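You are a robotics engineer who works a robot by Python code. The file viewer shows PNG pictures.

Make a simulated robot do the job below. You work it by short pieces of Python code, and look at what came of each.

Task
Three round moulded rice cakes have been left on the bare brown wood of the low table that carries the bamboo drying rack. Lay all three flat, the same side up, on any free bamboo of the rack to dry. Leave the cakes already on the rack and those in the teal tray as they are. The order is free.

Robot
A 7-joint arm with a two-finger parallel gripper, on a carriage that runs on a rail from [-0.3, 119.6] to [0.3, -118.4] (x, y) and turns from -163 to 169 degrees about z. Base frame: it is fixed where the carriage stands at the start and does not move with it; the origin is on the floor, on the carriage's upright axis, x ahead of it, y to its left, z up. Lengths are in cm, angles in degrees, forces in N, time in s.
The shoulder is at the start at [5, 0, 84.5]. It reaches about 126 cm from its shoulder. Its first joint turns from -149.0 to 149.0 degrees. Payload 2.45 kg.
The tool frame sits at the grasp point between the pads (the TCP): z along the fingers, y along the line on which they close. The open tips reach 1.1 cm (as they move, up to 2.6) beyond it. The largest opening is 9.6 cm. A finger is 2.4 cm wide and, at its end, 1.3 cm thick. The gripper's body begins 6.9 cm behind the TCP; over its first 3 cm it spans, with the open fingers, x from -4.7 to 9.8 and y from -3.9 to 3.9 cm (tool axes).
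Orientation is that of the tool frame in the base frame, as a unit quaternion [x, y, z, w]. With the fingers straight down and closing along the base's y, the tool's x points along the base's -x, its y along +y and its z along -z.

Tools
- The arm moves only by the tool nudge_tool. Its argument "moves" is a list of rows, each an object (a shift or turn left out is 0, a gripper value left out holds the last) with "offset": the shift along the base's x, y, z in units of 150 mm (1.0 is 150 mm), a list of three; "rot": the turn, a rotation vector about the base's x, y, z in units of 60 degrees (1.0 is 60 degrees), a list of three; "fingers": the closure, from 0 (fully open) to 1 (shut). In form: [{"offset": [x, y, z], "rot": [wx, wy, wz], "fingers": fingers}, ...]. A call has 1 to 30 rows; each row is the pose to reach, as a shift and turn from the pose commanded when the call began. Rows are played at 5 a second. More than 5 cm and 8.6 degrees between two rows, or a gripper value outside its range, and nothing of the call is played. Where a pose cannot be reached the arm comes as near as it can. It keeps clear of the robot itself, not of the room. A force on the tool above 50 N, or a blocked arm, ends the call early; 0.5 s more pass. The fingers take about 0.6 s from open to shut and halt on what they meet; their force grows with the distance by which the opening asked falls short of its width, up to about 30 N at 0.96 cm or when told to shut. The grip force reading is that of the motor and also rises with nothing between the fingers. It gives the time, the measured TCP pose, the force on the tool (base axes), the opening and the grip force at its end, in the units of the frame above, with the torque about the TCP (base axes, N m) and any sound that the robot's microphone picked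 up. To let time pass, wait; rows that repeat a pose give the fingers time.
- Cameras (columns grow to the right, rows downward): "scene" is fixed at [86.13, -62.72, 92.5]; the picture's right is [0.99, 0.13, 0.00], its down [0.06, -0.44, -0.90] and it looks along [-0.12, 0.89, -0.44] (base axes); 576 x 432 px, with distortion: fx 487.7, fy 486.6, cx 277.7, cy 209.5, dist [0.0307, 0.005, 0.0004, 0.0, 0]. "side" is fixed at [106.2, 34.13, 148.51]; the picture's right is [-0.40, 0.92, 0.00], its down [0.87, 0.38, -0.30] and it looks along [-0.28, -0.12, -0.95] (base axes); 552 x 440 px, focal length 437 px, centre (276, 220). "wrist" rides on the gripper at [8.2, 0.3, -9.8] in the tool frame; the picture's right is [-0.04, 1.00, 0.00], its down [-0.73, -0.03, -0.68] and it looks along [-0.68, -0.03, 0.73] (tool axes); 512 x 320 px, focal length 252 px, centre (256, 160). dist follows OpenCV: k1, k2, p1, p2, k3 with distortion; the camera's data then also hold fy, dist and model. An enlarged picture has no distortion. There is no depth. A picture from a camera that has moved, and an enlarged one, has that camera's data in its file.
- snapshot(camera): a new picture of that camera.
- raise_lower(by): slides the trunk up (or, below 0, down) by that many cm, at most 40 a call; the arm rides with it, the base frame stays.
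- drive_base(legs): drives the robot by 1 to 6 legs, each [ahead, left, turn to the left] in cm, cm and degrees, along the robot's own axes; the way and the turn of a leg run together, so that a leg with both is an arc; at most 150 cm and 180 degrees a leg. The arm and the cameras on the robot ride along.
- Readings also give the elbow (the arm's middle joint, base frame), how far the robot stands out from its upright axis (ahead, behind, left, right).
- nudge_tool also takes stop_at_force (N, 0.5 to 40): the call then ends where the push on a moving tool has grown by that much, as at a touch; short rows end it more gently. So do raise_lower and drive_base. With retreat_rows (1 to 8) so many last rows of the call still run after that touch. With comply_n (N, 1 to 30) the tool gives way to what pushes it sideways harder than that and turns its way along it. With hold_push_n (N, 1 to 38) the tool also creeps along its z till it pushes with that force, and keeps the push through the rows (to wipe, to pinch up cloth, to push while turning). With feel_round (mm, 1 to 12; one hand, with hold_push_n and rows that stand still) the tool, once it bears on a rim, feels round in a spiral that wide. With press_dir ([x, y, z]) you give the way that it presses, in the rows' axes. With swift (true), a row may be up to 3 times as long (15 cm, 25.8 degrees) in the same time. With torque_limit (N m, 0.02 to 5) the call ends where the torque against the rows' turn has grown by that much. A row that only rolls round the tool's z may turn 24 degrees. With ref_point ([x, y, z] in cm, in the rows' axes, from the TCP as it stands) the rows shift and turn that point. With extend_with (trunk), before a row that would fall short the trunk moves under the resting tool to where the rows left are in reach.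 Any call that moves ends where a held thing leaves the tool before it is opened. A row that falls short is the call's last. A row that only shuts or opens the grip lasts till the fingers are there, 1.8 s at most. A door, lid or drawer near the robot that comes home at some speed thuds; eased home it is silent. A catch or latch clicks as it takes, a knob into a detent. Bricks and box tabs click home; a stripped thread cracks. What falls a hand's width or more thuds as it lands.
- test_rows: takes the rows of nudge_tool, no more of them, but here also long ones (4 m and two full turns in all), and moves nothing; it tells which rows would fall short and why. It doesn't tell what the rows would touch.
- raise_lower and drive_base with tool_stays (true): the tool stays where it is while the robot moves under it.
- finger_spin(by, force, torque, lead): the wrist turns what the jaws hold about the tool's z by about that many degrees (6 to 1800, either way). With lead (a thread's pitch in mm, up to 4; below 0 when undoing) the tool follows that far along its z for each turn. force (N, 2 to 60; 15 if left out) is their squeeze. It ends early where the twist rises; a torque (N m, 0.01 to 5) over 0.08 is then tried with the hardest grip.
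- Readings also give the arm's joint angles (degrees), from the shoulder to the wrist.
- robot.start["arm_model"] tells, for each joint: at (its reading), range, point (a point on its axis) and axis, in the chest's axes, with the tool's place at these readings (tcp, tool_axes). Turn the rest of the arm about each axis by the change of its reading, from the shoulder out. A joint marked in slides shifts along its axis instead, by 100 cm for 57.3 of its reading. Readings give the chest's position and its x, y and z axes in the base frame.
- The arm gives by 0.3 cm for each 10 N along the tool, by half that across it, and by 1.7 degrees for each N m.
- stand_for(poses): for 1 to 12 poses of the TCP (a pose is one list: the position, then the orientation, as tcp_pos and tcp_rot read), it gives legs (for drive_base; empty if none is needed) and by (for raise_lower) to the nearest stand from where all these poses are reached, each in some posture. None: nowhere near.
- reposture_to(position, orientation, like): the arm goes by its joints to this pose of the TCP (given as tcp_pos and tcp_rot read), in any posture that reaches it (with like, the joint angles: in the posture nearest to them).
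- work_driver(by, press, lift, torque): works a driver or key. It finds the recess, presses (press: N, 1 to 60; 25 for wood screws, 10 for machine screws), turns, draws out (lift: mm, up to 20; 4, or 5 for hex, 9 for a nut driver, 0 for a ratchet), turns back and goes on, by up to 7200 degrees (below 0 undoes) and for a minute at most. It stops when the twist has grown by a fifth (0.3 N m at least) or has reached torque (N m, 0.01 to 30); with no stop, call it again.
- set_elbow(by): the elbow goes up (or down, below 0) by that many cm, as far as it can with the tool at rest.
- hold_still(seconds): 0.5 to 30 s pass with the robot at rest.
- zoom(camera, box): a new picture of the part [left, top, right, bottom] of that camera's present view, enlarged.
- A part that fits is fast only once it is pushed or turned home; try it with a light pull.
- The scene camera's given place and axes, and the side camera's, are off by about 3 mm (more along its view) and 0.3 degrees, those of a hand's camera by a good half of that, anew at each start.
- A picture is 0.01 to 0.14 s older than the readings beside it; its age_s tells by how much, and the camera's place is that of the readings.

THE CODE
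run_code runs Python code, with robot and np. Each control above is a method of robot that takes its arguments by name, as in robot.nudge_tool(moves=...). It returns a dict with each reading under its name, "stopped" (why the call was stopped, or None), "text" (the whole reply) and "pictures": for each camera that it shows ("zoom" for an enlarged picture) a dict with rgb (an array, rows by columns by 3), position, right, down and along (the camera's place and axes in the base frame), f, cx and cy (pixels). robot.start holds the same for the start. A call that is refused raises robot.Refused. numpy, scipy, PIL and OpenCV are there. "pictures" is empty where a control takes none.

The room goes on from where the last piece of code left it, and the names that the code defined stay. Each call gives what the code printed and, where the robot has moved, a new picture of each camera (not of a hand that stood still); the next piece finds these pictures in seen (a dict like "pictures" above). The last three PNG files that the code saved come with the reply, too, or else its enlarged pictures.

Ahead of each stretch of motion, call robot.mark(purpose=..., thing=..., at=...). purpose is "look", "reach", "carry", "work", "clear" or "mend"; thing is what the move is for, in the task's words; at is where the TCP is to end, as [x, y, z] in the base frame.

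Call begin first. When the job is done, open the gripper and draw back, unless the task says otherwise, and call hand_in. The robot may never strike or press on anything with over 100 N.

Request:
begin()

```text
The code runs in /workdir/runs/start0.
t: 0.0
tcp_pos: [59.43, 47.63, 76.76]
tcp_rot: [0.0, 1.0, 0.0, 0.0]
force: [-0.7, -0.2, -0.3]
moment: [0.02, 0.02, -0.01]
gripper_width: 9.6
finger_force: 0.1
joint angles: [-41.2, 100.9, 6.5, 9.4, 0.0, -100.9, 41.2]
elbow: [51.78, 41.04, 96.27]
trunk travel left (down, up): [-35.0, 36.0]
robot x, y, heading: [-0.15, 0.16, 0.1]
stands out: [64.6, 26.7, 140.6, 139.4]
chest position: [0.07, -0.07, 84.44]
chest axes: [[1.0, 0.0, 0.0], [0.0, 1.0, 0.0], [0.0, 0.0, 1.0]]
at 0 s; pictures: scene, wrist, side
```

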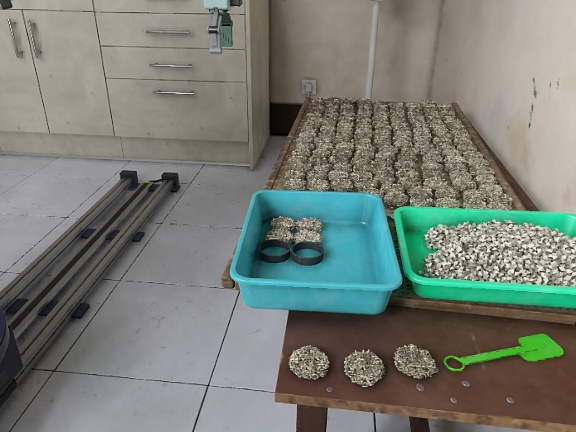

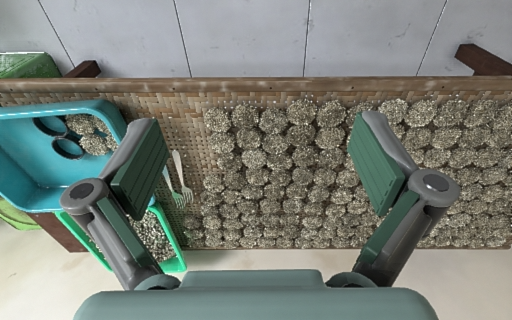

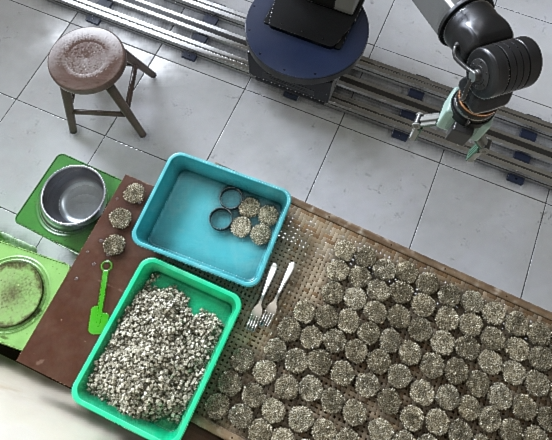

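```python
print(robot.start.keys())
for k,v in robot.start['pictures'].items():
    print(k,{a:b for a,b in v.items() if a!='rgb'})
print(robot.start['arm_model'])
from PIL import Image
z1=robot.zoom(camera='scene',box=[270,320,470,420])
z2=robot.zoom(camera='side',box=[85,165,185,275])
z3=robot.zoom(camera='side',box=[220,180,400,360])
for i,z in enumerate([z1,z2,z3]):
    p=z['pictures']['zoom']; print({a:b for a,b in p.items() if a!='rgb'}, p['rgb'].shape)
    Image.fromarray(p['rgb']).save(f'z{i}.png')
```

```text
dict_keys(['stopped', 'text', 't', 'tcp_pos', 'tcp_rot', 'force', 'moment', 'gripper_width', 'finger_force', 'joint angles', 'elbow', 'trunk travel left (down, up)', 'robot x, y, heading', 'stands out', 'chest position', 'chest axes', 'pictures', 'arm_model'])
scene {'position': array([ 86.13, -62.72,  92.5 ]), 'right': array([0.9913, 0.1318, 0.    ]), 'down': array([ 0.0585, -0.4402, -0.896 ]), 'along': array([-0.1181,  0.8882, -0.4441]), 'f': 487.7, 'cx': 277.7, 'cy': 209.5, 'fy': 486.6, 'dist': array([0.0307, 0.005 , 0.0004, 0.    , 0.    ]), 'model': 'radial', 'age_s': 0.061}
wrist {'position': array([51.11, 47.97, 86.81]), 'right': array([ 4.020e-02,  9.992e-01, -6.000e-04]), 'down': array([ 0.7334, -0.0291,  0.6792]), 'along': array([ 0.6786, -0.0277, -0.734 ]), 'f': 252.2, 'cx': 256.0, 'cy': 160.0, 'age_s': 0.043}
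side {'position': array([106.2 ,  34.13, 148.51]), 'right': array([-0.4005,  0.9163,  0.    ]), 'down': array([ 0.8729,  0.3815, -0.3043]), 'along': array([-0.2789, -0.1219, -0.9526]), 'f': 436.9, 'cx': 276.0, 'cy': 220.0, 'age_s': 0.105}
{'at': [-41.2, 100.91, 6.48, 9.35, -0.01, -100.92, 41.2], 'range': [[-147.0, 147.0], [38.0, 138.0], [0.0, 17.0], [0.0, 17.0], [-164.0, 164.0], [-115.0, 115.0], [-172.0, 172.0]], 'point': [[5.0, 0.0, -13.0], [5.0, 0.0, 0.0], [38.47, 29.3, 8.58], [52.01, 41.15, 12.05], [52.01, 41.15, 12.05], [59.4, 47.62, 13.94], [59.4, 47.62, 7.44]], 'axis': [[0.0, 0.0, -1.0], [0.6587, -0.7524, 0.0], [0.7388, 0.6468, 0.1893], [0.7388, 0.6468, 0.1893], [0.7388, 0.6468, 0.1893], [0.6587, -0.7524, 0.0001], [0.0, -0.0001, -1.0]], 'slides': [False, False, True, True, False, False, False], 'tcp': [59.4, 47.62, -7.72], 'tool_axes': [[-1.0, 0.0001, 0.0], [0.0001, 1.0, -0.0001], [0.0, -0.0001, -1.0]]}
{'position': array([ 86.13, -62.72,  92.5 ]), 'right': array([0.9913, 0.1318, 0.    ]), 'down': array([ 0.0585, -0.4402, -0.896 ]), 'along': array([-0.1181,  0.8882, -0.4441]), 'f': 1413.8, 'cx': 22.1, 'cy': -215.8, 'age_s': 0.061} (435, 576, 3)
{'position': array([106.2 ,  34.13, 148.51]), 'right': array([-0.4005,  0.9163,  0.    ]), 'down': array([ 0.8729,  0.3815, -0.3043]), 'along': array([-0.2789, -0.1219, -0.9526]), 'f': 1747.6, 'cx': 840.0, 'cy': 220.0, 'age_s': 0.105} (440, 552, 3)
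{'position': array([106.2 ,  34.13, 148.51]), 'right': array([-0.4005,  0.9163,  0.    ]), 'down': array([ 0.8729,  0.3815, -0.3043]), 'along': array([-0.2789, -0.1219, -0.9526]), 'f': 1068.0, 'cx': 192.9, 'cy': 97.8, 'age_s': 0.105} (440, 552, 3)
at 0 s; pictures: z0.png, z1.png, z2.png
```

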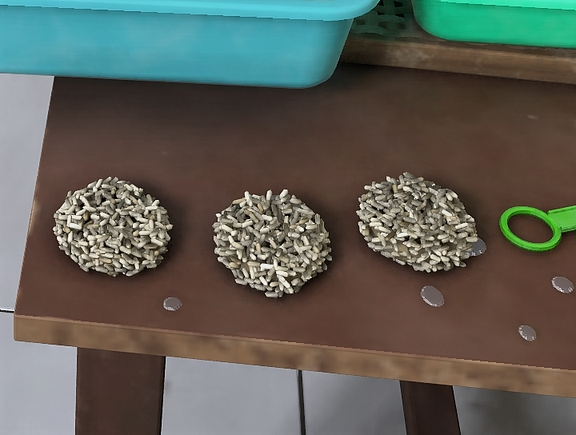

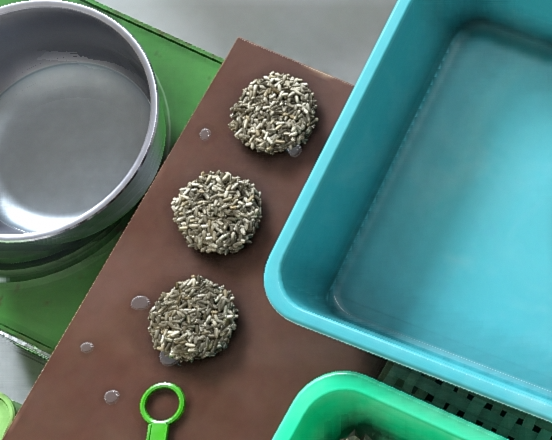

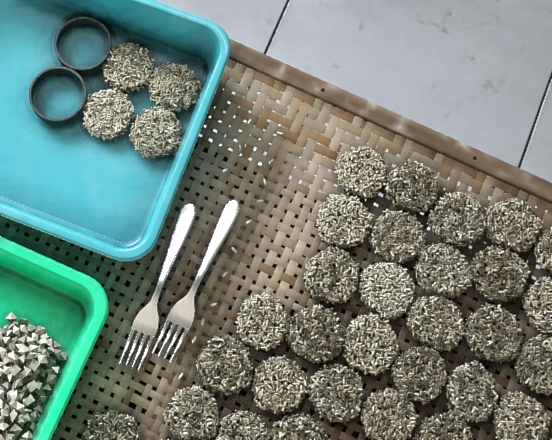

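```python
import cv2
def ray(p,u,v):
    if 'dist' in p:
        K=np.array([[p['f'],0,p['cx']],[0,p['fy'],p['cy']],[0,0,1]])
        x,y=cv2.undistortPoints(np.array([[[u,v]]],float),K,np.array(p['dist'],float))[0,0]
    else:
        x=(u-p['cx'])/p['f']; y=(v-p['cy'])/p['f']
    d=p['along']+x*p['right']+y*p['down']
    return np.array(p['position'],float),d/np.linalg.norm(d)
def onz(p,u,v,z):
    o,d=ray(p,u,v); return o+d*(z-o[2])/d[2]
def tri(*obs):
    A=np.zeros((3,3));b=np.zeros(3);R=[]
    for p,u,v in obs:
        o,d=ray(p,u,v);M=np.eye(3)-np.outer(d,d);A+=M;b+=M@o;R.append((o,M))
    X=np.linalg.solve(A,b)
    return X.round(2),[round(float(np.linalg.norm(M@(X-o))),2) for o,M in R]
def proj(p,X):
    d=np.array(X,float)-p['position']
    x,y,z=d@p['right'],d@p['down'],d@p['along']
    x/=z;y/=z
    if 'dist' in p:
        k=p['dist'];r2=x*x+y*y;s=1+k[0]*r2+k[1]*r2*r2
        return np.array([p['cx']+p['f']*x*s,p['cy']+p['fy']*y*s])
    return np.array([p['cx']+p['f']*x,p['cy']+p['f']*y])
P1,P2,P3=[z['pictures']['zoom'] for z in (z1,z2,z3)]
S=robot.start['pictures']
print('c1',tri((P1,113,224),(P2,274,112)))
print('c2',tri((P1,272,241),(P2,217,211)))
print('c3',tri((P1,417,219),(P2,193,318)))
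print('drop',tri((P1,172,303),(P2,205,133)))
print('drop',tri((P1,432,296),(P2,140,302)))
print('drop',tri((P1,527,332),(P2,87,347)))
print('drop',tri((P1,563,284),(P2,111,396)))
print('corner',tri((P1,14,315),(P2,239,39)))
print('ring',tri((P1,530,227),(P2,162,402)))
z4=robot.zoom(camera='scene',box=[220,150,420,300])
z5=robot.zoom(camera='wrist',box=[130,70,290,230])
z6=robot.zoom(camera='side',box=[260,200,370,310])
P4,P5,P6=[z['pictures']['zoom'] for z in (z4,z5,z6)]
for i,p in enumerate([P4,P5,P6]):
    Image.fromarray(p['rgb']).resize((p['rgb'].shape[1]*2,p['rgb'].shape[0]*2),Image.LANCZOS).save(f'z{i}.png')
```

```text
c1 (array([ 83.9 , -14.25,  46.36]), [0.08, 0.08])
c2 (array([ 91.  , -14.28,  46.29]), [0.08, 0.08])
c3 (array([ 97.53, -12.16,  46.41]), [0.07, 0.07])
drop (array([ 86.72, -17.85,  45.66]), [0.08, 0.08])
drop (array([ 97.85, -15.96,  45.64]), [0.11, 0.11])
drop (array([101.56, -17.45,  45.63]), [0.12, 0.12])
drop (array([103.59, -14.55,  45.67]), [0.11, 0.11])
corner (array([ 80.13, -19.2 ,  45.43]), [0.14, 0.14])
ring (array([102.71, -11.46,  45.91]), [0.1, 0.1])
at 0 s; pictures: z0.png, z1.png, z2.png
```

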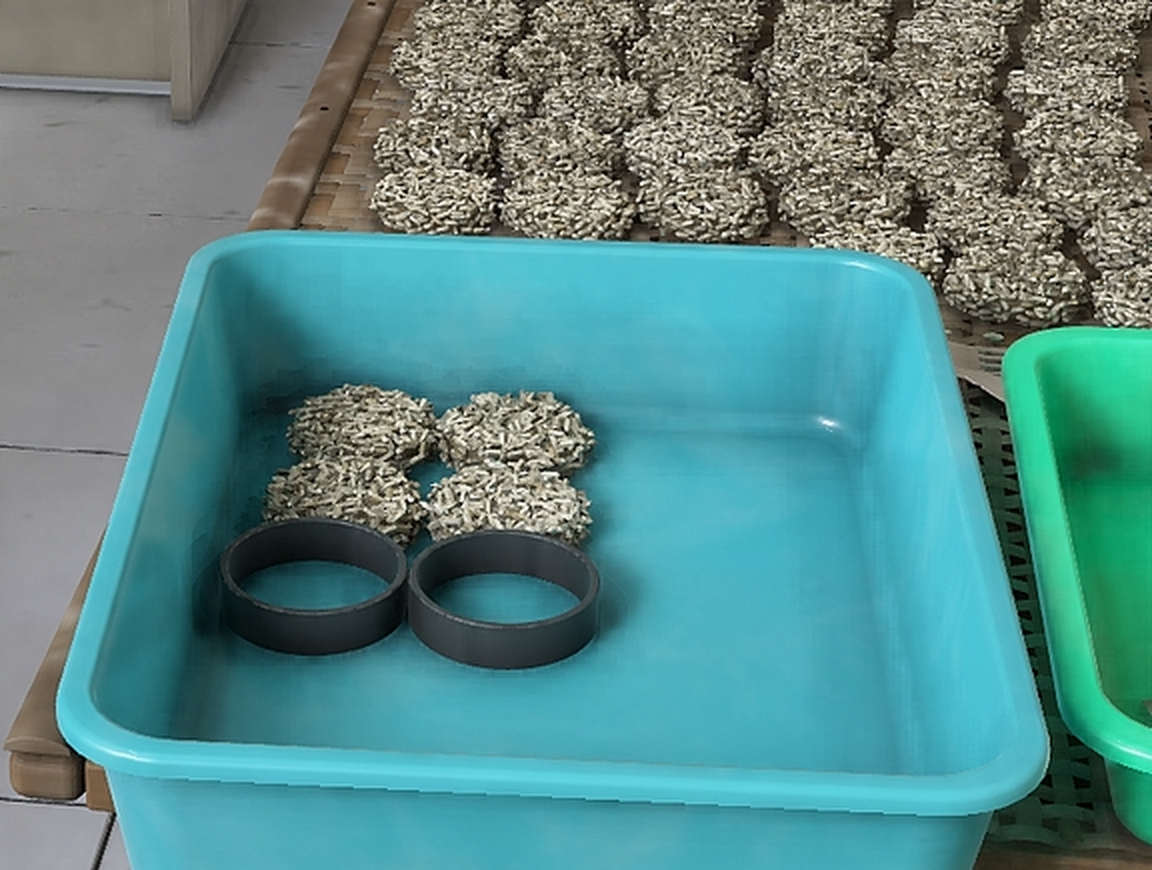

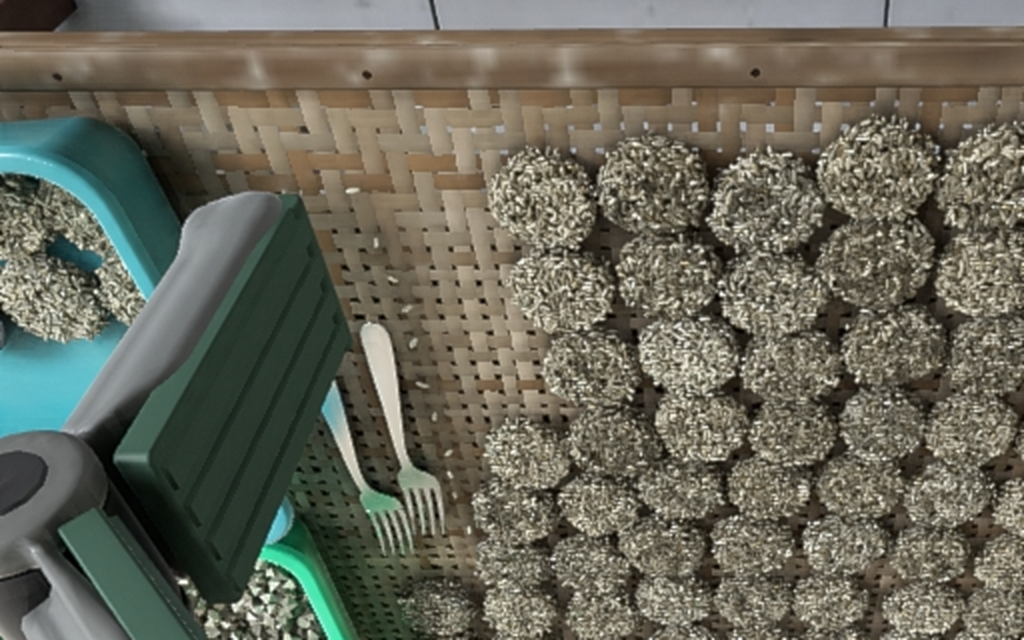

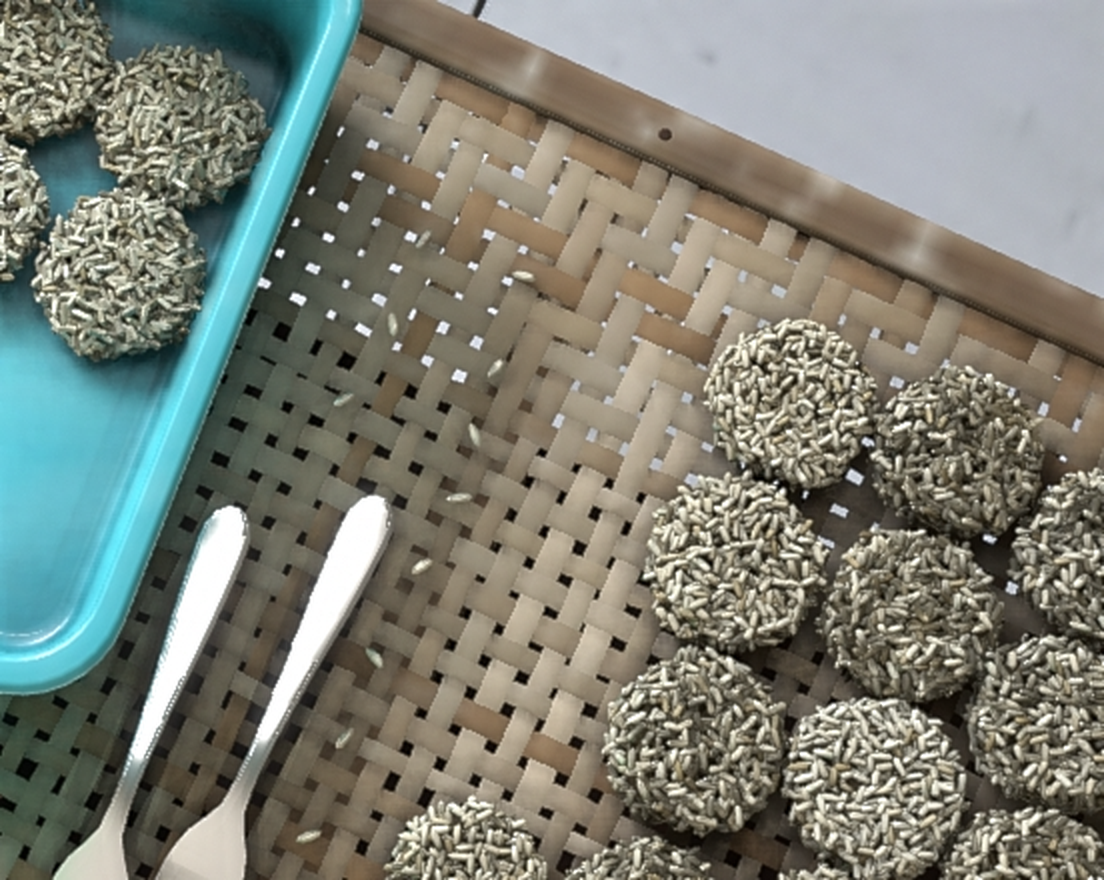

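```python
h=lambda p,u,v:(p,(u+.5)/2-.5,(v+.5)/2-.5)
print('nail',tri(h(P5,367,75),h(P6,665,134)))
print('grain',tri(h(P5,352,190),h(P6,523,276)))
print('grain',tri(h(P5,377,241),h(P6,495,368)))
print('grain',tri(h(P5,413,343),h(P6,421,567)))
print('grain',tri(h(P5,407,309),h(P6,458,497)))
print('forktip',tri(h(P5,372,323),h(P6,377,496)))
print('cake',tri(h(P5,542,195),h(P6,790,402),h(P4,433,192)))
print('cake',tri(h(P5,561,288),h(P6,735,562),h(P4,567,195)))
print('cake',tri(h(P5,591,366),h(P6,695,738),h(P4,702,195)))
print('nail2',tri(h(P5,755,72),h(P4,324,108)), tri(h(P5,755,72),(P3,475,157)))
def top(p,z,x0,x1,y0,y1,s=20):
    # image: right=+y, down=+x
    xs=np.arange(x0,x1,1/s);ys=np.arange(y0,y1,1/s)
    X,Y=np.meshgrid(xs,ys,indexing='ij')
    d=np.stack([X,Y,np.full_like(X,z)],-1)-p['position']
    zz=d@p['along'];x=d@p['right']/zz;y=d@p['down']/zz
    if 'dist' in p:
        k=p['dist'];r2=x*x+y*y;q=1+k[0]*r2+k[1]*r2*r2;x=x*q;y=y*q
    u=(p['cx']+p['f']*x).astype(np.float32);v=(p['cy']+p.get('fy',p['f'])*y).astype(np.float32)
    im=cv2.remap(p['rgb'],u,v,cv2.INTER_CUBIC)
    im=np.ascontiguousarray(im)
    for gx in range(int(np.ceil(x0/5)*5),int(x1),5):
        r=int((gx-x0)*s);cv2.line(im,(0,r),(im.shape[1],r),(255,255,0),1);cv2.putText(im,str(gx),(2,r-2),0,.5,(255,0,0),2)
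    for gy in range(int(np.ceil(y0/5)*5),int(y1),5):
        c=int((gy-y0)*s);cv2.line(im,(c,0),(c,im.shape[0]),(255,255,0),1);cv2.putText(im,str(gy),(c+2,14),0,.5,(255,0,0),2)
    return im
Image.fromarray(top(P3,49,65,110,10,50)).save('a.png')
Image.fromarray(top(P2,46.8,76,106,-24,2,30)).save('b.png')
Image.fromarray(top(P1,46.8,76,106,-24,2,30)).save('c.png')
```

```text
nail (array([70.66, 32.91, 47.13]), [0.25, 0.25])
grain (array([76.49, 30.62, 46.89]), [0.23, 0.23])
grain (array([79.47, 30.97, 46.83]), [0.27, 0.27])
grain (array([85.95, 31.28, 47.04]), [0.27, 0.27])
grain (array([83.6 , 31.5 , 47.06]), [0.29, 0.29])
forktip (array([84.54, 29.34, 46.96]), [0.36, 0.36])
cake (array([76.72, 39.56, 48.07]), [0.4, 0.6, 0.4])
cake (array([81.97, 39.77, 48.22]), [0.36, 0.51, 0.33])
cake (array([87.24, 40.6 , 48.19]), [0.39, 0.52, 0.3])
nail2 (array([70.84, 49.57, 47.83]), [0.05, 0.05]) (array([71.11, 49.25, 47.28]), [0.37, 0.37])
at 0 s; pictures: a.png, b.png, c.png
```

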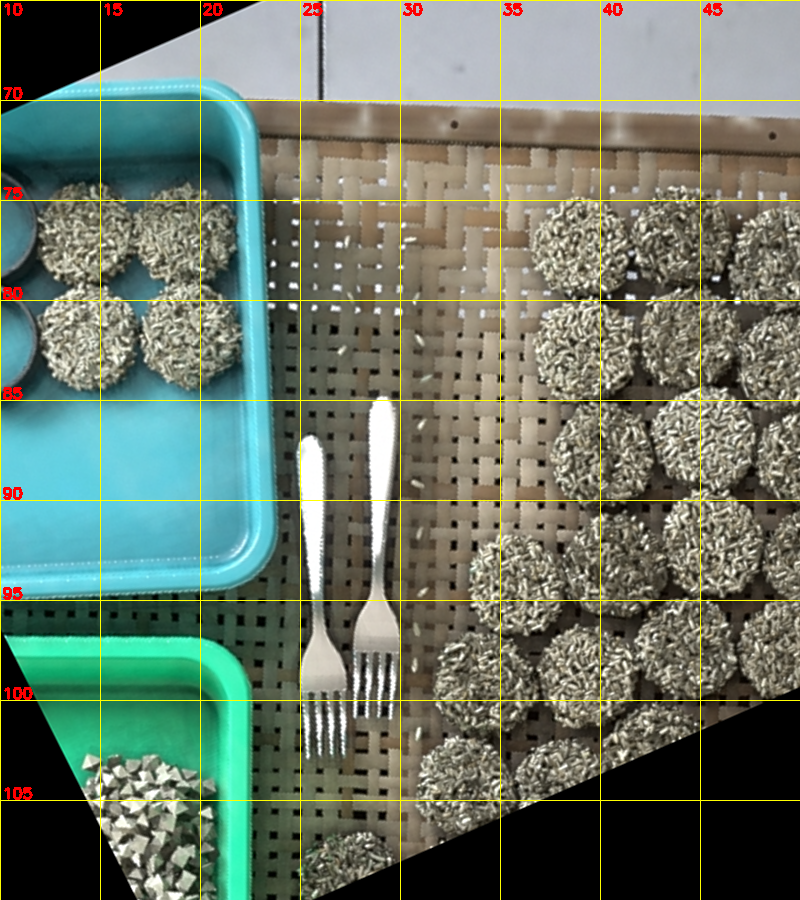

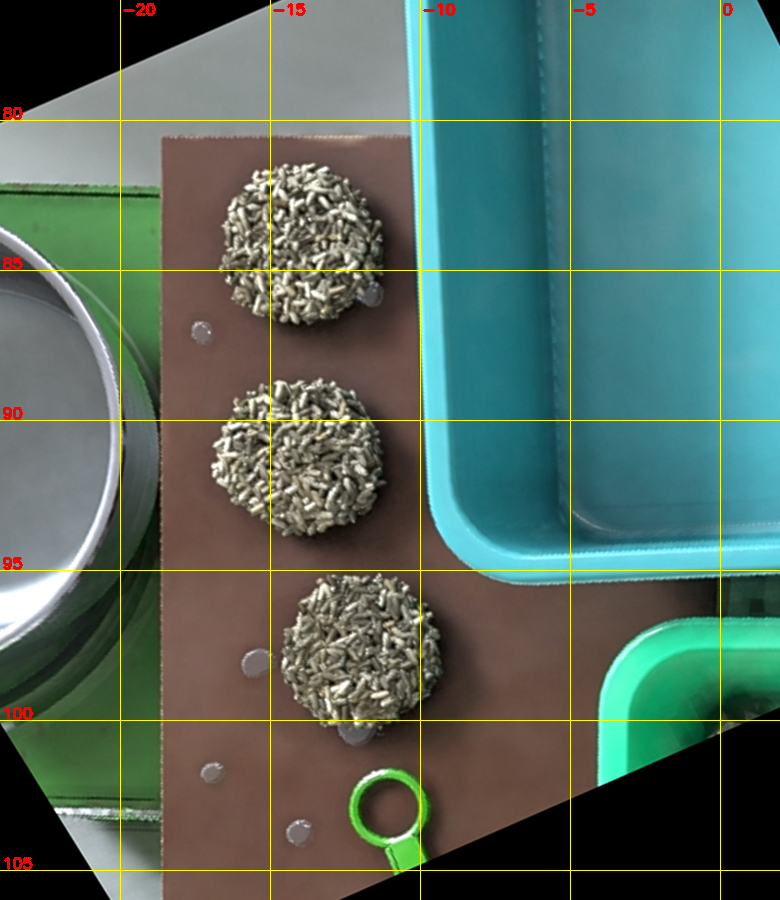

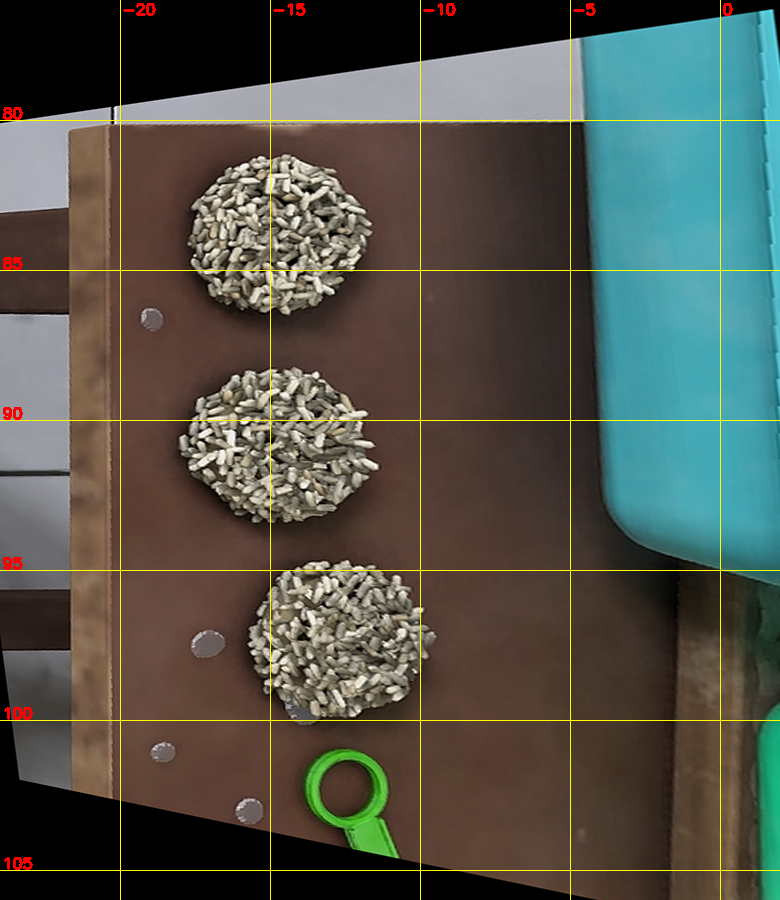

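```python
def warp(p,z,x0,x1,y0,y1,s=20):
    xs=np.arange(x0,x1,1/s);ys=np.arange(y0,y1,1/s)
    X,Y=np.meshgrid(xs,ys,indexing='ij')
    d=np.stack([X,Y,np.full_like(X,z)],-1)-p['position']
    zz=d@p['along'];x=d@p['right']/zz;y=d@p['down']/zz
    if 'dist' in p:
        k=p['dist'];r2=x*x+y*y;q=1+k[0]*r2+k[1]*r2*r2;x=x*q;y=y*q
    u=(p['cx']+p['f']*x).astype(np.float32);v=(p['cy']+p.get('fy',p['f'])*y).astype(np.float32)
    return cv2.remap(p['rgb'],u,v,cv2.INTER_CUBIC)
for c in [(83.9,-14.25),(91,-14.28),(97.53,-12.16)]:
    best=[]
    for z in np.arange(45.6,48.2,.1):
        a=cv2.cvtColor(warp(P1,z,c[0]-1.8,c[0]+1.8,c[1]-1.8,c[1]+1.8),cv2.COLOR_RGB2GRAY)
        b=cv2.cvtColor(warp(P2,z,c[0]-2.2,c[0]+2.2,c[1]-1.8,c[1]+1.8),cv2.COLOR_RGB2GRAY)
        r=cv2.matchTemplate(b,a,cv2.TM_CCOEFF_NORMED)
        best.append((round(float(r.max()),2),round(z,1),int(r.argmax())))
    print(sorted(best)[-4:])
ims=[]
for z in (53,54,55,56):
    a=top(S['scene'],z,62,102,-14,30,12);b=top(S['side'],z,62,102,-14,30,12)
    ims.append(((a.astype(int)+b)//2).astype(np.uint8))
Image.fromarray(np.vstack([np.hstack(ims[:2]),np.hstack(ims[2:])])).save('a.png')
g1=robot.zoom(camera='scene',box=[180,0,270,70])['pictures']['zoom']
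g2=robot.zoom(camera='side',box=[395,60,515,180])['pictures']['zoom']
Image.fromarray(g1['rgb']).save('b.png');Image.fromarray(g2['rgb']).save('c.png')
```

```text
[(0.09, np.float64(46.2), 14), (0.17, np.float64(46.9), 13), (0.21, np.float64(47.1), 13), (0.4, np.float64(47.0), 13)]
[(0.1, np.float64(46.7), 7), (0.2, np.float64(47.1), 13), (0.21, np.float64(46.9), 13), (0.33, np.float64(47.0), 13)]
[(0.12, np.float64(47.3), 16), (0.2, np.float64(47.2), 16), (0.3, np.float64(47.0), 13), (0.31, np.float64(47.1), 14)]
at 0 s; pictures: a.png, b.png, c.png
```

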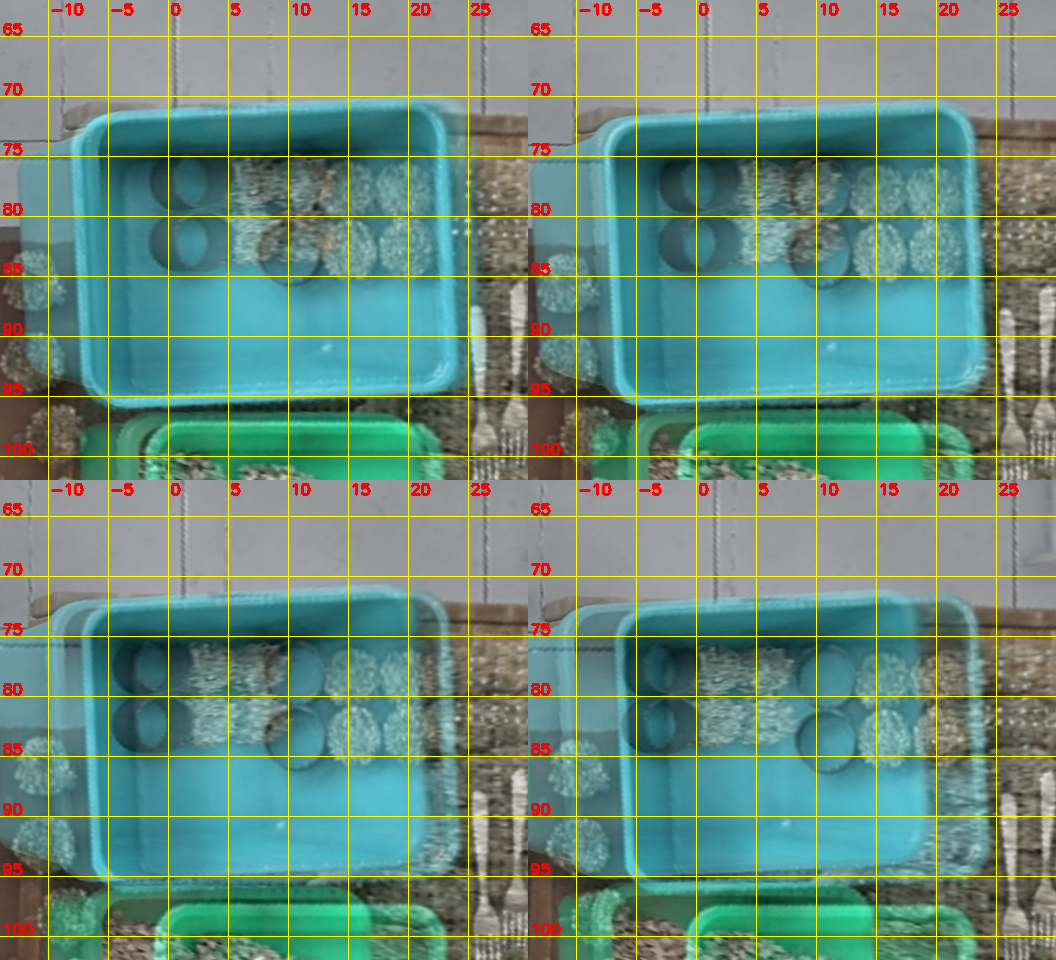

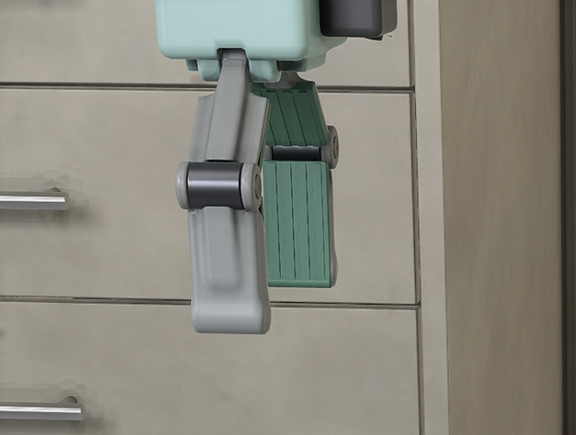

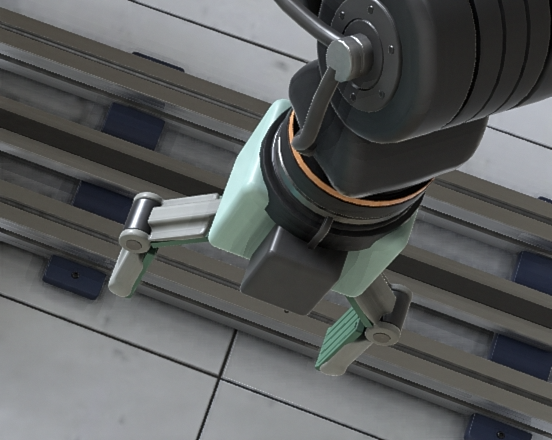

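```python
def onx(p,u,v,x):
    o,d=ray(p,u,v); return o+d*(x-o[0])/d[0]
T0=np.array(robot.start['tcp_pos'])
W=S['wrist']
for n,(u,v) in dict(kL=(83,192),kR=(434,183),kLout=(61,200),kRout=(460,190)).items(): print(n,(onx(W,u,v,T0[0]-1.35)-T0).round(2))
for n,(u,v) in dict(tipLin=(156,119),tipRin=(359,112),tipLout=(135,122),tipRout=(384,115),padL=(111,184),padR=(408,177)).items(): print(n,(onx(W,u,v,T0[0]-1.15)-T0).round(2))
print(tri((g1,255,186),(g2,134,239))[0]-T0, tri((g1,334,147),(g2,382,335))[0]-T0)
from scipy.spatial.transform import Rotation as Rot
from scipy.interpolate import CubicSpline
print(robot.test_rows(moves=[{'offset':list((np.array(p)-T0)/15)} for p in [(83.9,-14.25,58),(83.9,-14.25,47.8),(97.5,-12.2,47.8),(86.3,33.7,49)]])['text'])
```

```text
kL [-1.35 -6.37  3.99]
kR [-1.35  6.42  3.99]
kLout [-1.35 -7.    4.34]
kRout [-1.35  7.12  4.34]
tipLin [-1.15 -5.19 -1.09]
tipRin [-1.15  5.32 -1.1 ]
tipLout [-1.15 -6.23 -0.87]
tipRout [-1.15  6.46 -0.75]
padL [-1.15 -5.64  3.44]
padR [-1.15  5.8   3.49]
[ 1.07 -6.69  4.14] [1.14 5.5  4.12]
every row is in reach
at 0 s; pictures: scene, wrist, side
```

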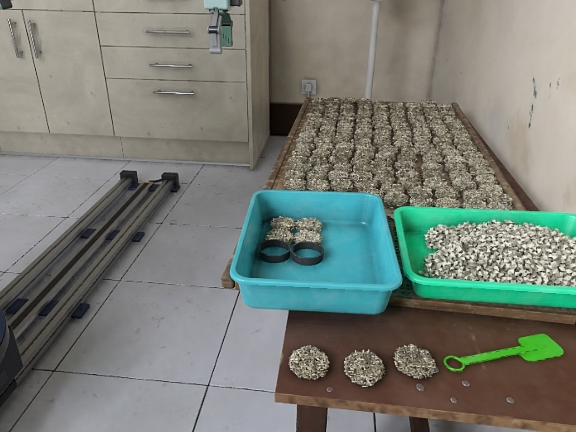

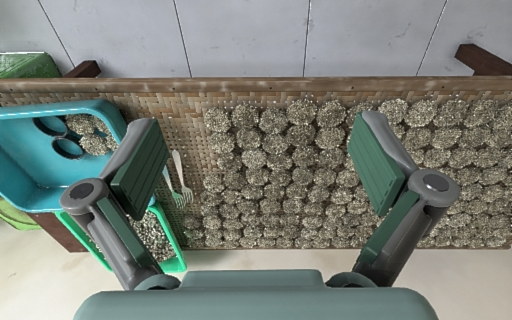

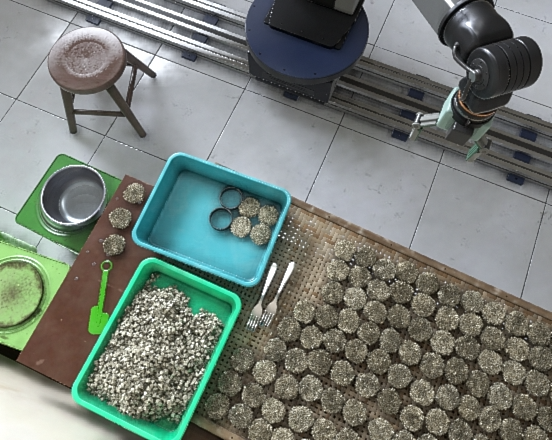

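```python
cur={'p':T0.copy(),'yaw':0.0,'f':0.0}
def fw(w): return float(np.clip(1-w/9.6,0,1))
def path_rows(pts,yaw=None,w=None,vmax=4.4,acc=1.3,rnd=4.0,turn=(0,1),fing=(0,1),vend=0.0):
    """rows along a polyline with rounded corners, eased at both ends"""
    P=[cur['p']]+[np.array(p,float) for p in pts]
    D=[P[0]]
    for i in range(1,len(P)-1):
        a,b,c=P[i-1],P[i],P[i+1]
        la,lc=np.linalg.norm(a-b),np.linalg.norm(c-b)
        ra=min(rnd,la*(.9 if i==1 else .5));rc=min(rnd,lc*(.9 if i==len(P)-2 else .5))
        s=b+(a-b)/la*ra;e=b+(c-b)/lc*rc
        D+=[(1-t)**2*s+2*t*(1-t)*b+t*t*e for t in np.linspace(0,1,12)]
    D.append(P[-1]);D=np.array(D)
    L=np.r_[0,np.cumsum(np.linalg.norm(np.diff(D,axis=0),axis=1))]
    y1=cur['yaw'] if yaw is None else yaw; f1=cur['f'] if w is None else fw(w)
    for n in range(1,31):
        v=np.array([min(vmax,acc*(i+.7),vend+acc*.75*(n-1-i+.5)) for i in range(n)])
        if v.sum()<L[-1]: continue
        s=np.cumsum(v)/v.sum();k=np.arange(1,n+1)/n
        u=np.clip((k-turn[0])/(turn[1]-turn[0]),0,1);u=.5*u+.5*(3*u*u-2*u**3)
        ya=u*(y1-cur['yaw'])
        if np.abs(np.diff(np.r_[0,ya])).max()<8.4: break
    else: raise ValueError('too long')
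    g=np.clip((k-fing[0])/(fing[1]-fing[0]),0,1)
    rows=[]
    for i in range(n):
        p=np.array([np.interp(s[i]*L[-1],L,D[:,j]) for j in range(3)])
        rows.append({'offset':[float(x) for x in (p-cur['p'])/15],'rot':[0,0,float(ya[i]/60)],'fingers':float(cur['f']+g[i]*(f1-cur['f']))})
    return rows,P[-1],y1,f1
def show(r):
    print({k:r[k] for k in ('stopped','t','tcp_pos','tcp_rot','force','gripper_width','finger_force')}, [l for l in r['text'].split('\n') if 'sound' in l.lower() or 'short' in l.lower()])
def go(pts,stop=None,**kw):
    rows,p,y,f=path_rows(pts,**kw)
    r=robot.nudge_tool(moves=rows,**({'stop_at_force':stop} if stop else {}))
    cur.update(p=p if not r['stopped'] else np.array(r['tcp_pos']),yaw=y,f=f)
    show(r);return r
robot.mark(purpose='reach',thing='first rice cake on the table',at=[83.9,-14.3,56.5])
r=go([(82.5,-11.5,63),(83.9,-14.3,56.5)],w=7.0,rnd=8,fing=(.2,.8))
print(r['text'])
H1=r['pictures']
```

```text
{'stopped': None, 't': 4.5, 'tcp_pos': [83.83, -14.45, 56.42], 'tcp_rot': [-0.001, 1.0, -0.001, -0.002], 'force': [0.6, -0.3, 0.7], 'gripper_width': 7.06, 'finger_force': 0.0} []
t: 4.5
tcp_pos: [83.83, -14.45, 56.42]
tcp_rot: [-0.001, 1.0, -0.001, -0.002]
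force: [0.6, -0.3, 0.7]
moment: [-0.01, -0.03, 0.03]
gripper_width: 7.06
finger_force: 0.0
joint angles: [10.3, 85.4, 8.7, 11.1, -0.2, -85.6, -10.5]
elbow: [74.17, -12.56, 78.84]
joints allow a turn about the tool's z of: [180.0, -160.0]
trunk travel left (down, up): [-35.0, 36.0]
robot x, y, heading: [-0.15, 0.16, 0.1]
stands out: [88.6, 26.7, 140.6, 139.4]
chest position: [0.07, -0.07, 84.44]
chest axes: [[1.0, 0.0, 0.0], [0.0, 1.0, 0.0], [0.0, 0.0, 1.0]]
at 4 s; pictures: scene, wrist, side
```

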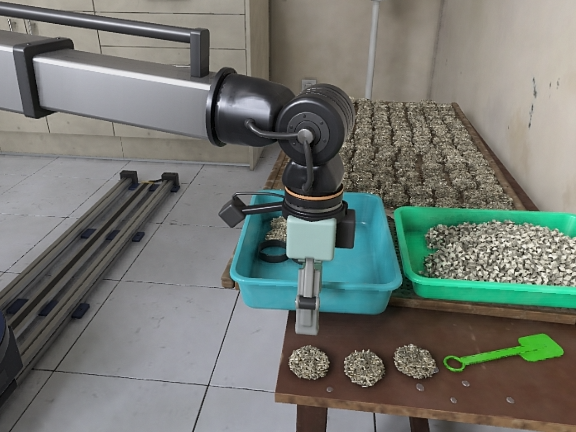

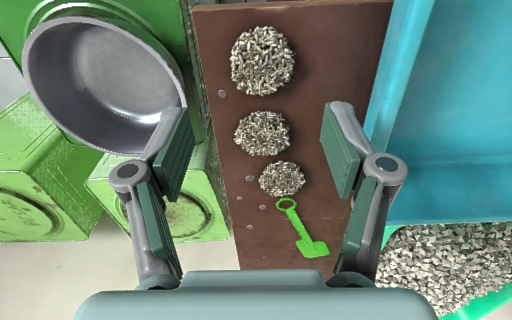

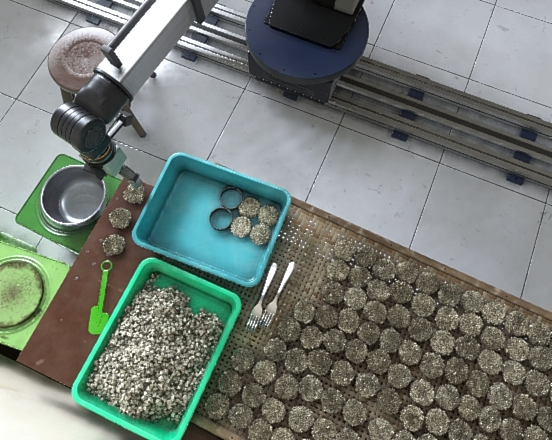

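```python
w1=robot.zoom(camera='wrist',box=[180,0,350,230])['pictures']['zoom']
s1=robot.zoom(camera='scene',box=[260,270,370,390])['pictures']['zoom']
print({a:b for a,b in w1.items() if a!='rgb'})
print({a:b for a,b in s1.items() if a!='rgb'})
def sv(p,n,k=2): Image.fromarray(p['rgb']).resize((p['rgb'].shape[1]*k,p['rgb'].shape[0]*k),Image.LANCZOS).save(n)
sv(w1,'a.png',3);sv(s1,'b.png')
Image.fromarray(top(seen['wrist'],47.0,76,106,-24,2,30)).save('c.png')
```

```text
{'position': array([ 75.58, -14.01,  66.3 ]), 'right': array([ 0.0366,  0.9993, -0.0011]), 'down': array([ 0.7356, -0.0262,  0.6768]), 'along': array([ 0.6764, -0.0256, -0.7361]), 'f': 350.9, 'cx': 243.5, 'cy': 222.6, 'age_s': 0.021}
{'position': array([ 86.13, -62.72,  92.5 ]), 'right': array([0.9913, 0.1318, 0.    ]), 'down': array([ 0.0585, -0.4402, -0.896 ]), 'along': array([-0.1181,  0.8882, -0.4441]), 'f': 1775.6, 'cx': 152.4, 'cy': -220.4, 'age_s': 0.106}
at 4 s; pictures: a.png, b.png, c.png
```

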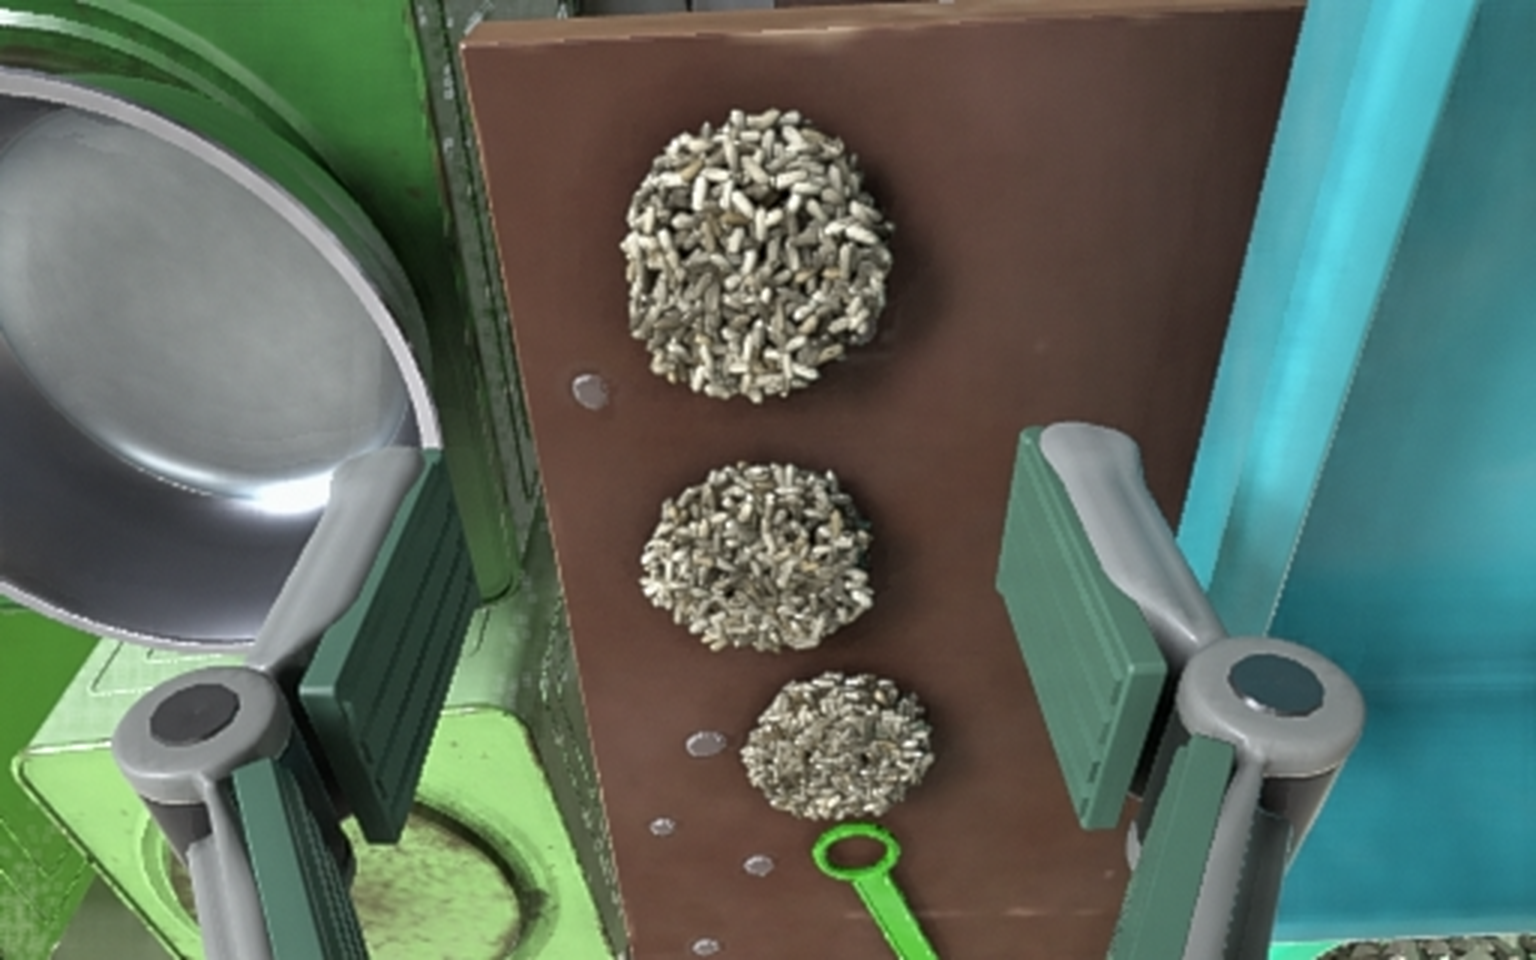

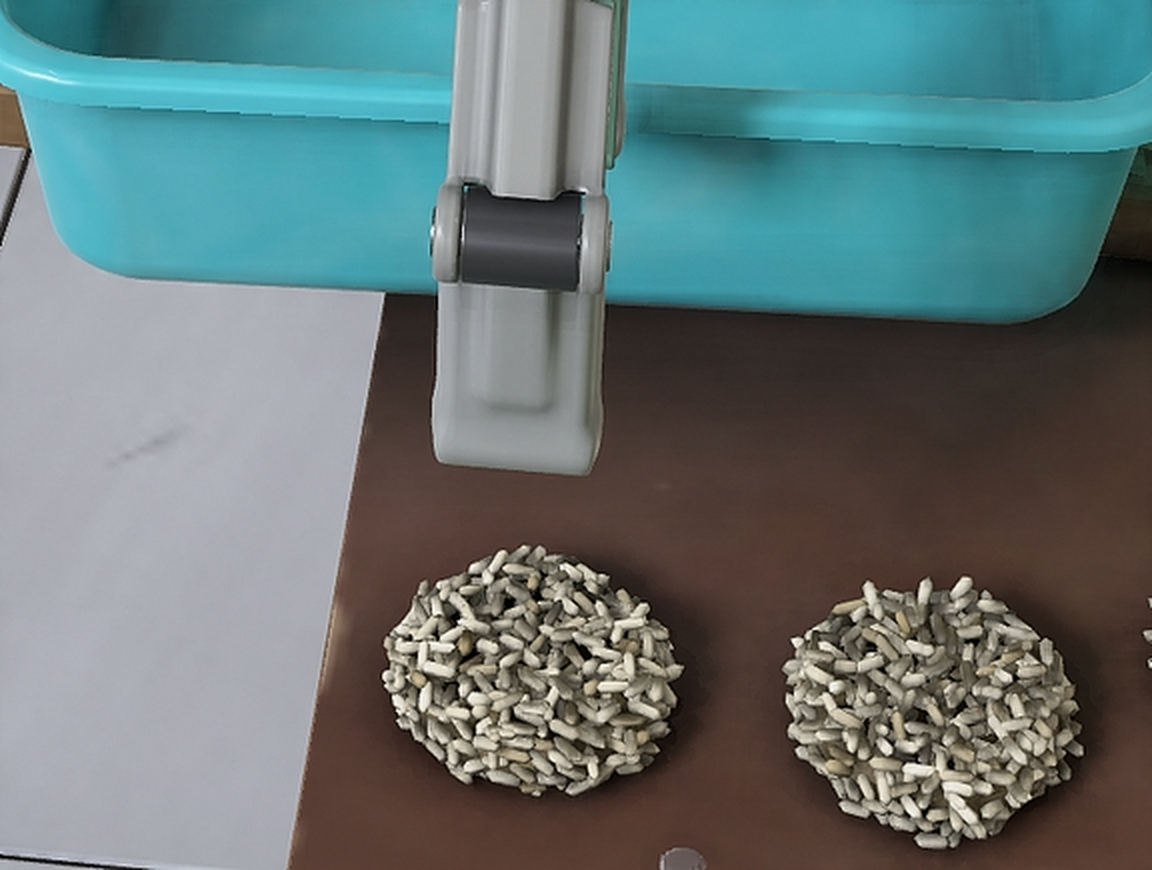

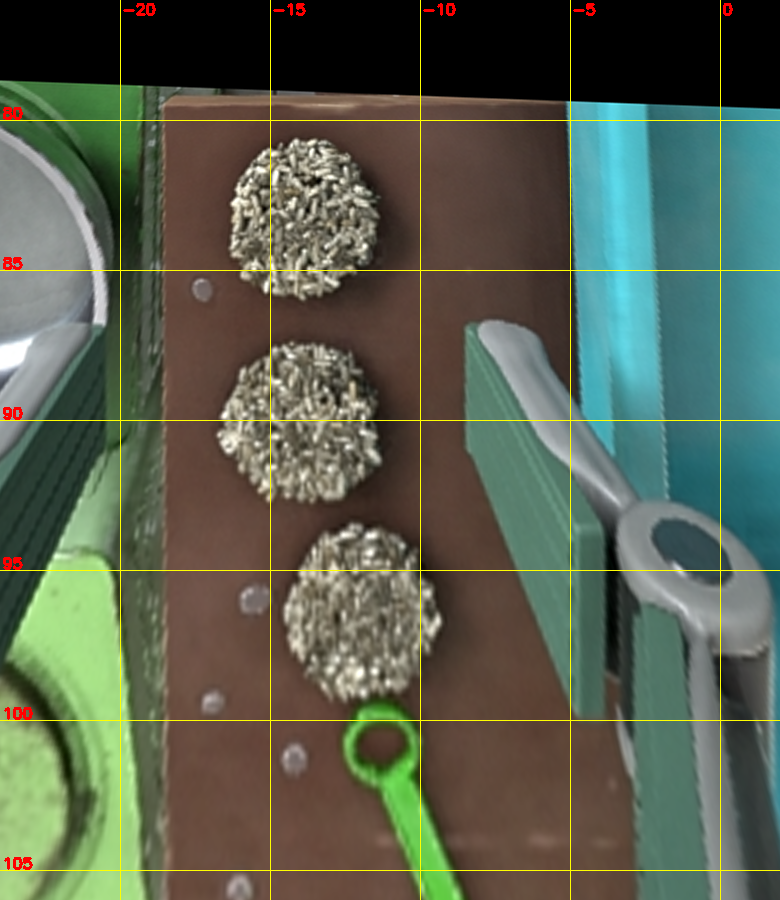

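```python
t3=lambda p,u,v:(p,(u+.5)/3-.5,(v+.5)/3-.5)
F=[((590,391),(172,303),(205,133)),((705,743),(432,296),(140,302)),((662,826),(527,332),(87,347)),((758,865),(563,284),(111,396)),((464,46),(14,315),(239,39)),((856,852),(530,227),(162,402))]
for a,b,c in F:
    print(tri(t3(w1,*a),(P1,*b)),tri(t3(w1,*a),(P2,*c)),onz(*t3(w1,*a),45.45).round(2))
for a,b in [((757,255),(113,224)),((757,556),(272,241)),((837,745),(417,219))]:
    print('cake',tri(t3(w1,*a),(P1,*b)),onz(*t3(w1,*a),46.3).round(2))
T=np.array(r['tcp_pos'])
for n,(u,v) in dict(kL=(195,714),kR=(1275,685)).items(): print(n,(onx(*t3(w1,u,v),T[0]-1.35)-T).round(2))
for n,(u,v) in dict(tipLin=(442,450),tipRin=(1022,428)).items(): print(n,(onx(*t3(w1,u,v),T[0]-1.15)-T).round(2),(onx(*t3(w1,u,v),T[0]-1.35)-T).round(2))
def ony(p,u,v,y):
    o,d=ray(p,u,v); return o+d*(y-o[1])/d[1]
print('scene tip',ony(*h(s1,513,470),T[1]-4.6)-T,'knuckle',ony(*h(s1,521,240),T[1]-4.85)-T)
print('rim',onz(*t3(w1,1305,10),53.4),onz(*t3(w1,1180,530),53.4))
```

```text
(array([ 86.6 , -17.51,  45.28]), [0.05, 0.05]) (array([ 86.66, -17.74,  45.36]), [0.26, 0.26]) [ 86.46 -17.5   45.45]
(array([ 97.82, -15.61,  45.28]), [0.02, 0.02]) (array([ 97.86, -15.84,  45.39]), [0.26, 0.26]) [ 97.61 -15.6   45.45]
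(array([101.53, -17.15,  45.32]), [0.03, 0.03]) (array([101.61, -17.37,  45.36]), [0.23, 0.23]) [101.32 -17.15  45.45]
(array([103.6 , -14.19,  45.33]), [0.01, 0.01]) (array([103.62, -14.41,  45.46]), [0.25, 0.25]) [103.42 -14.19  45.45]
(array([ 79.93, -18.92,  45.15]), [0.03, 0.03]) (array([ 80.07, -19.18,  45.  ]), [0.25, 0.25]) [ 79.84 -18.85  45.45]
(array([102.73, -11.05,  45.55]), [0.01, 0.01]) (array([102.7 , -11.3 ,  45.74]), [0.27, 0.27]) [102.85 -11.04  45.45]
cake (array([ 83.66, -13.77,  45.82]), [0.15, 0.15]) [ 83.33 -13.83  46.3 ]
cake (array([ 90.87, -13.92,  45.84]), [0.13, 0.13]) [ 90.38 -13.98  46.3 ]
cake (array([ 97.47, -11.79,  45.94]), [0.13, 0.13]) [ 96.92 -11.9   46.3 ]
kL [-1.35 -4.93  2.81]
kR [-1.35  5.22  2.79]
tipLin [-1.15 -3.64 -2.24] [-1.35 -3.52 -1.9 ]
tipRin [-1.15  3.95 -2.33] [-1.35  3.85 -1.99]
scene tip [-0.21656931 -4.6        -1.49500087] knuckle [-0.19658043 -4.85        3.14928423]
rim [78.20375978 -8.05945647 53.4       ] [84.87461267 -7.70526488 53.4       ]
at 4 s; pictures: none, as the robot has not moved
```

```python
robot.mark(purpose='reach',thing='first rice cake on the table',at=[83.7,-13.85,47.9])
r=go([(83.75,-14.25,50.3),(83.7,-13.85,47.9)],w=6.6,fing=(0,.4),rnd=1.5,vmax=1.5,stop=5)
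if not r['stopped']:
    def grip(w,n=3):
        f0=cur['f'];f1=fw(w)
        r=robot.nudge_tool(moves=[{'fingers':f0+(f1-f0)*min(1,(i+1)/max(1,n-1))} for i in range(n)])
        cur['f']=f1;show(r);return r
    pre=r['pictures']
    r=grip(4.8)
    s2=robot.zoom(camera='scene',box=[260,290,370,400])['pictures']['zoom'];sv(s2,'a.png')
    sv(pre['wrist'],'b.png')
```

```text
{'stopped': "stopped in row 7: the force on the tool changed by as much as was asked; the commanded pose now lies on the row's line, as far along as the tool got", 't': 8.7, 'tcp_pos': [83.69, -14.06, 48.62], 'tcp_rot': [-0.001, 1.0, 0.0, -0.001], 'force': [-0.4, -0.2, 2.0], 'gripper_width': 6.61, 'finger_force': 0.2} []
at 9 s; pictures: scene, wrist, side
```

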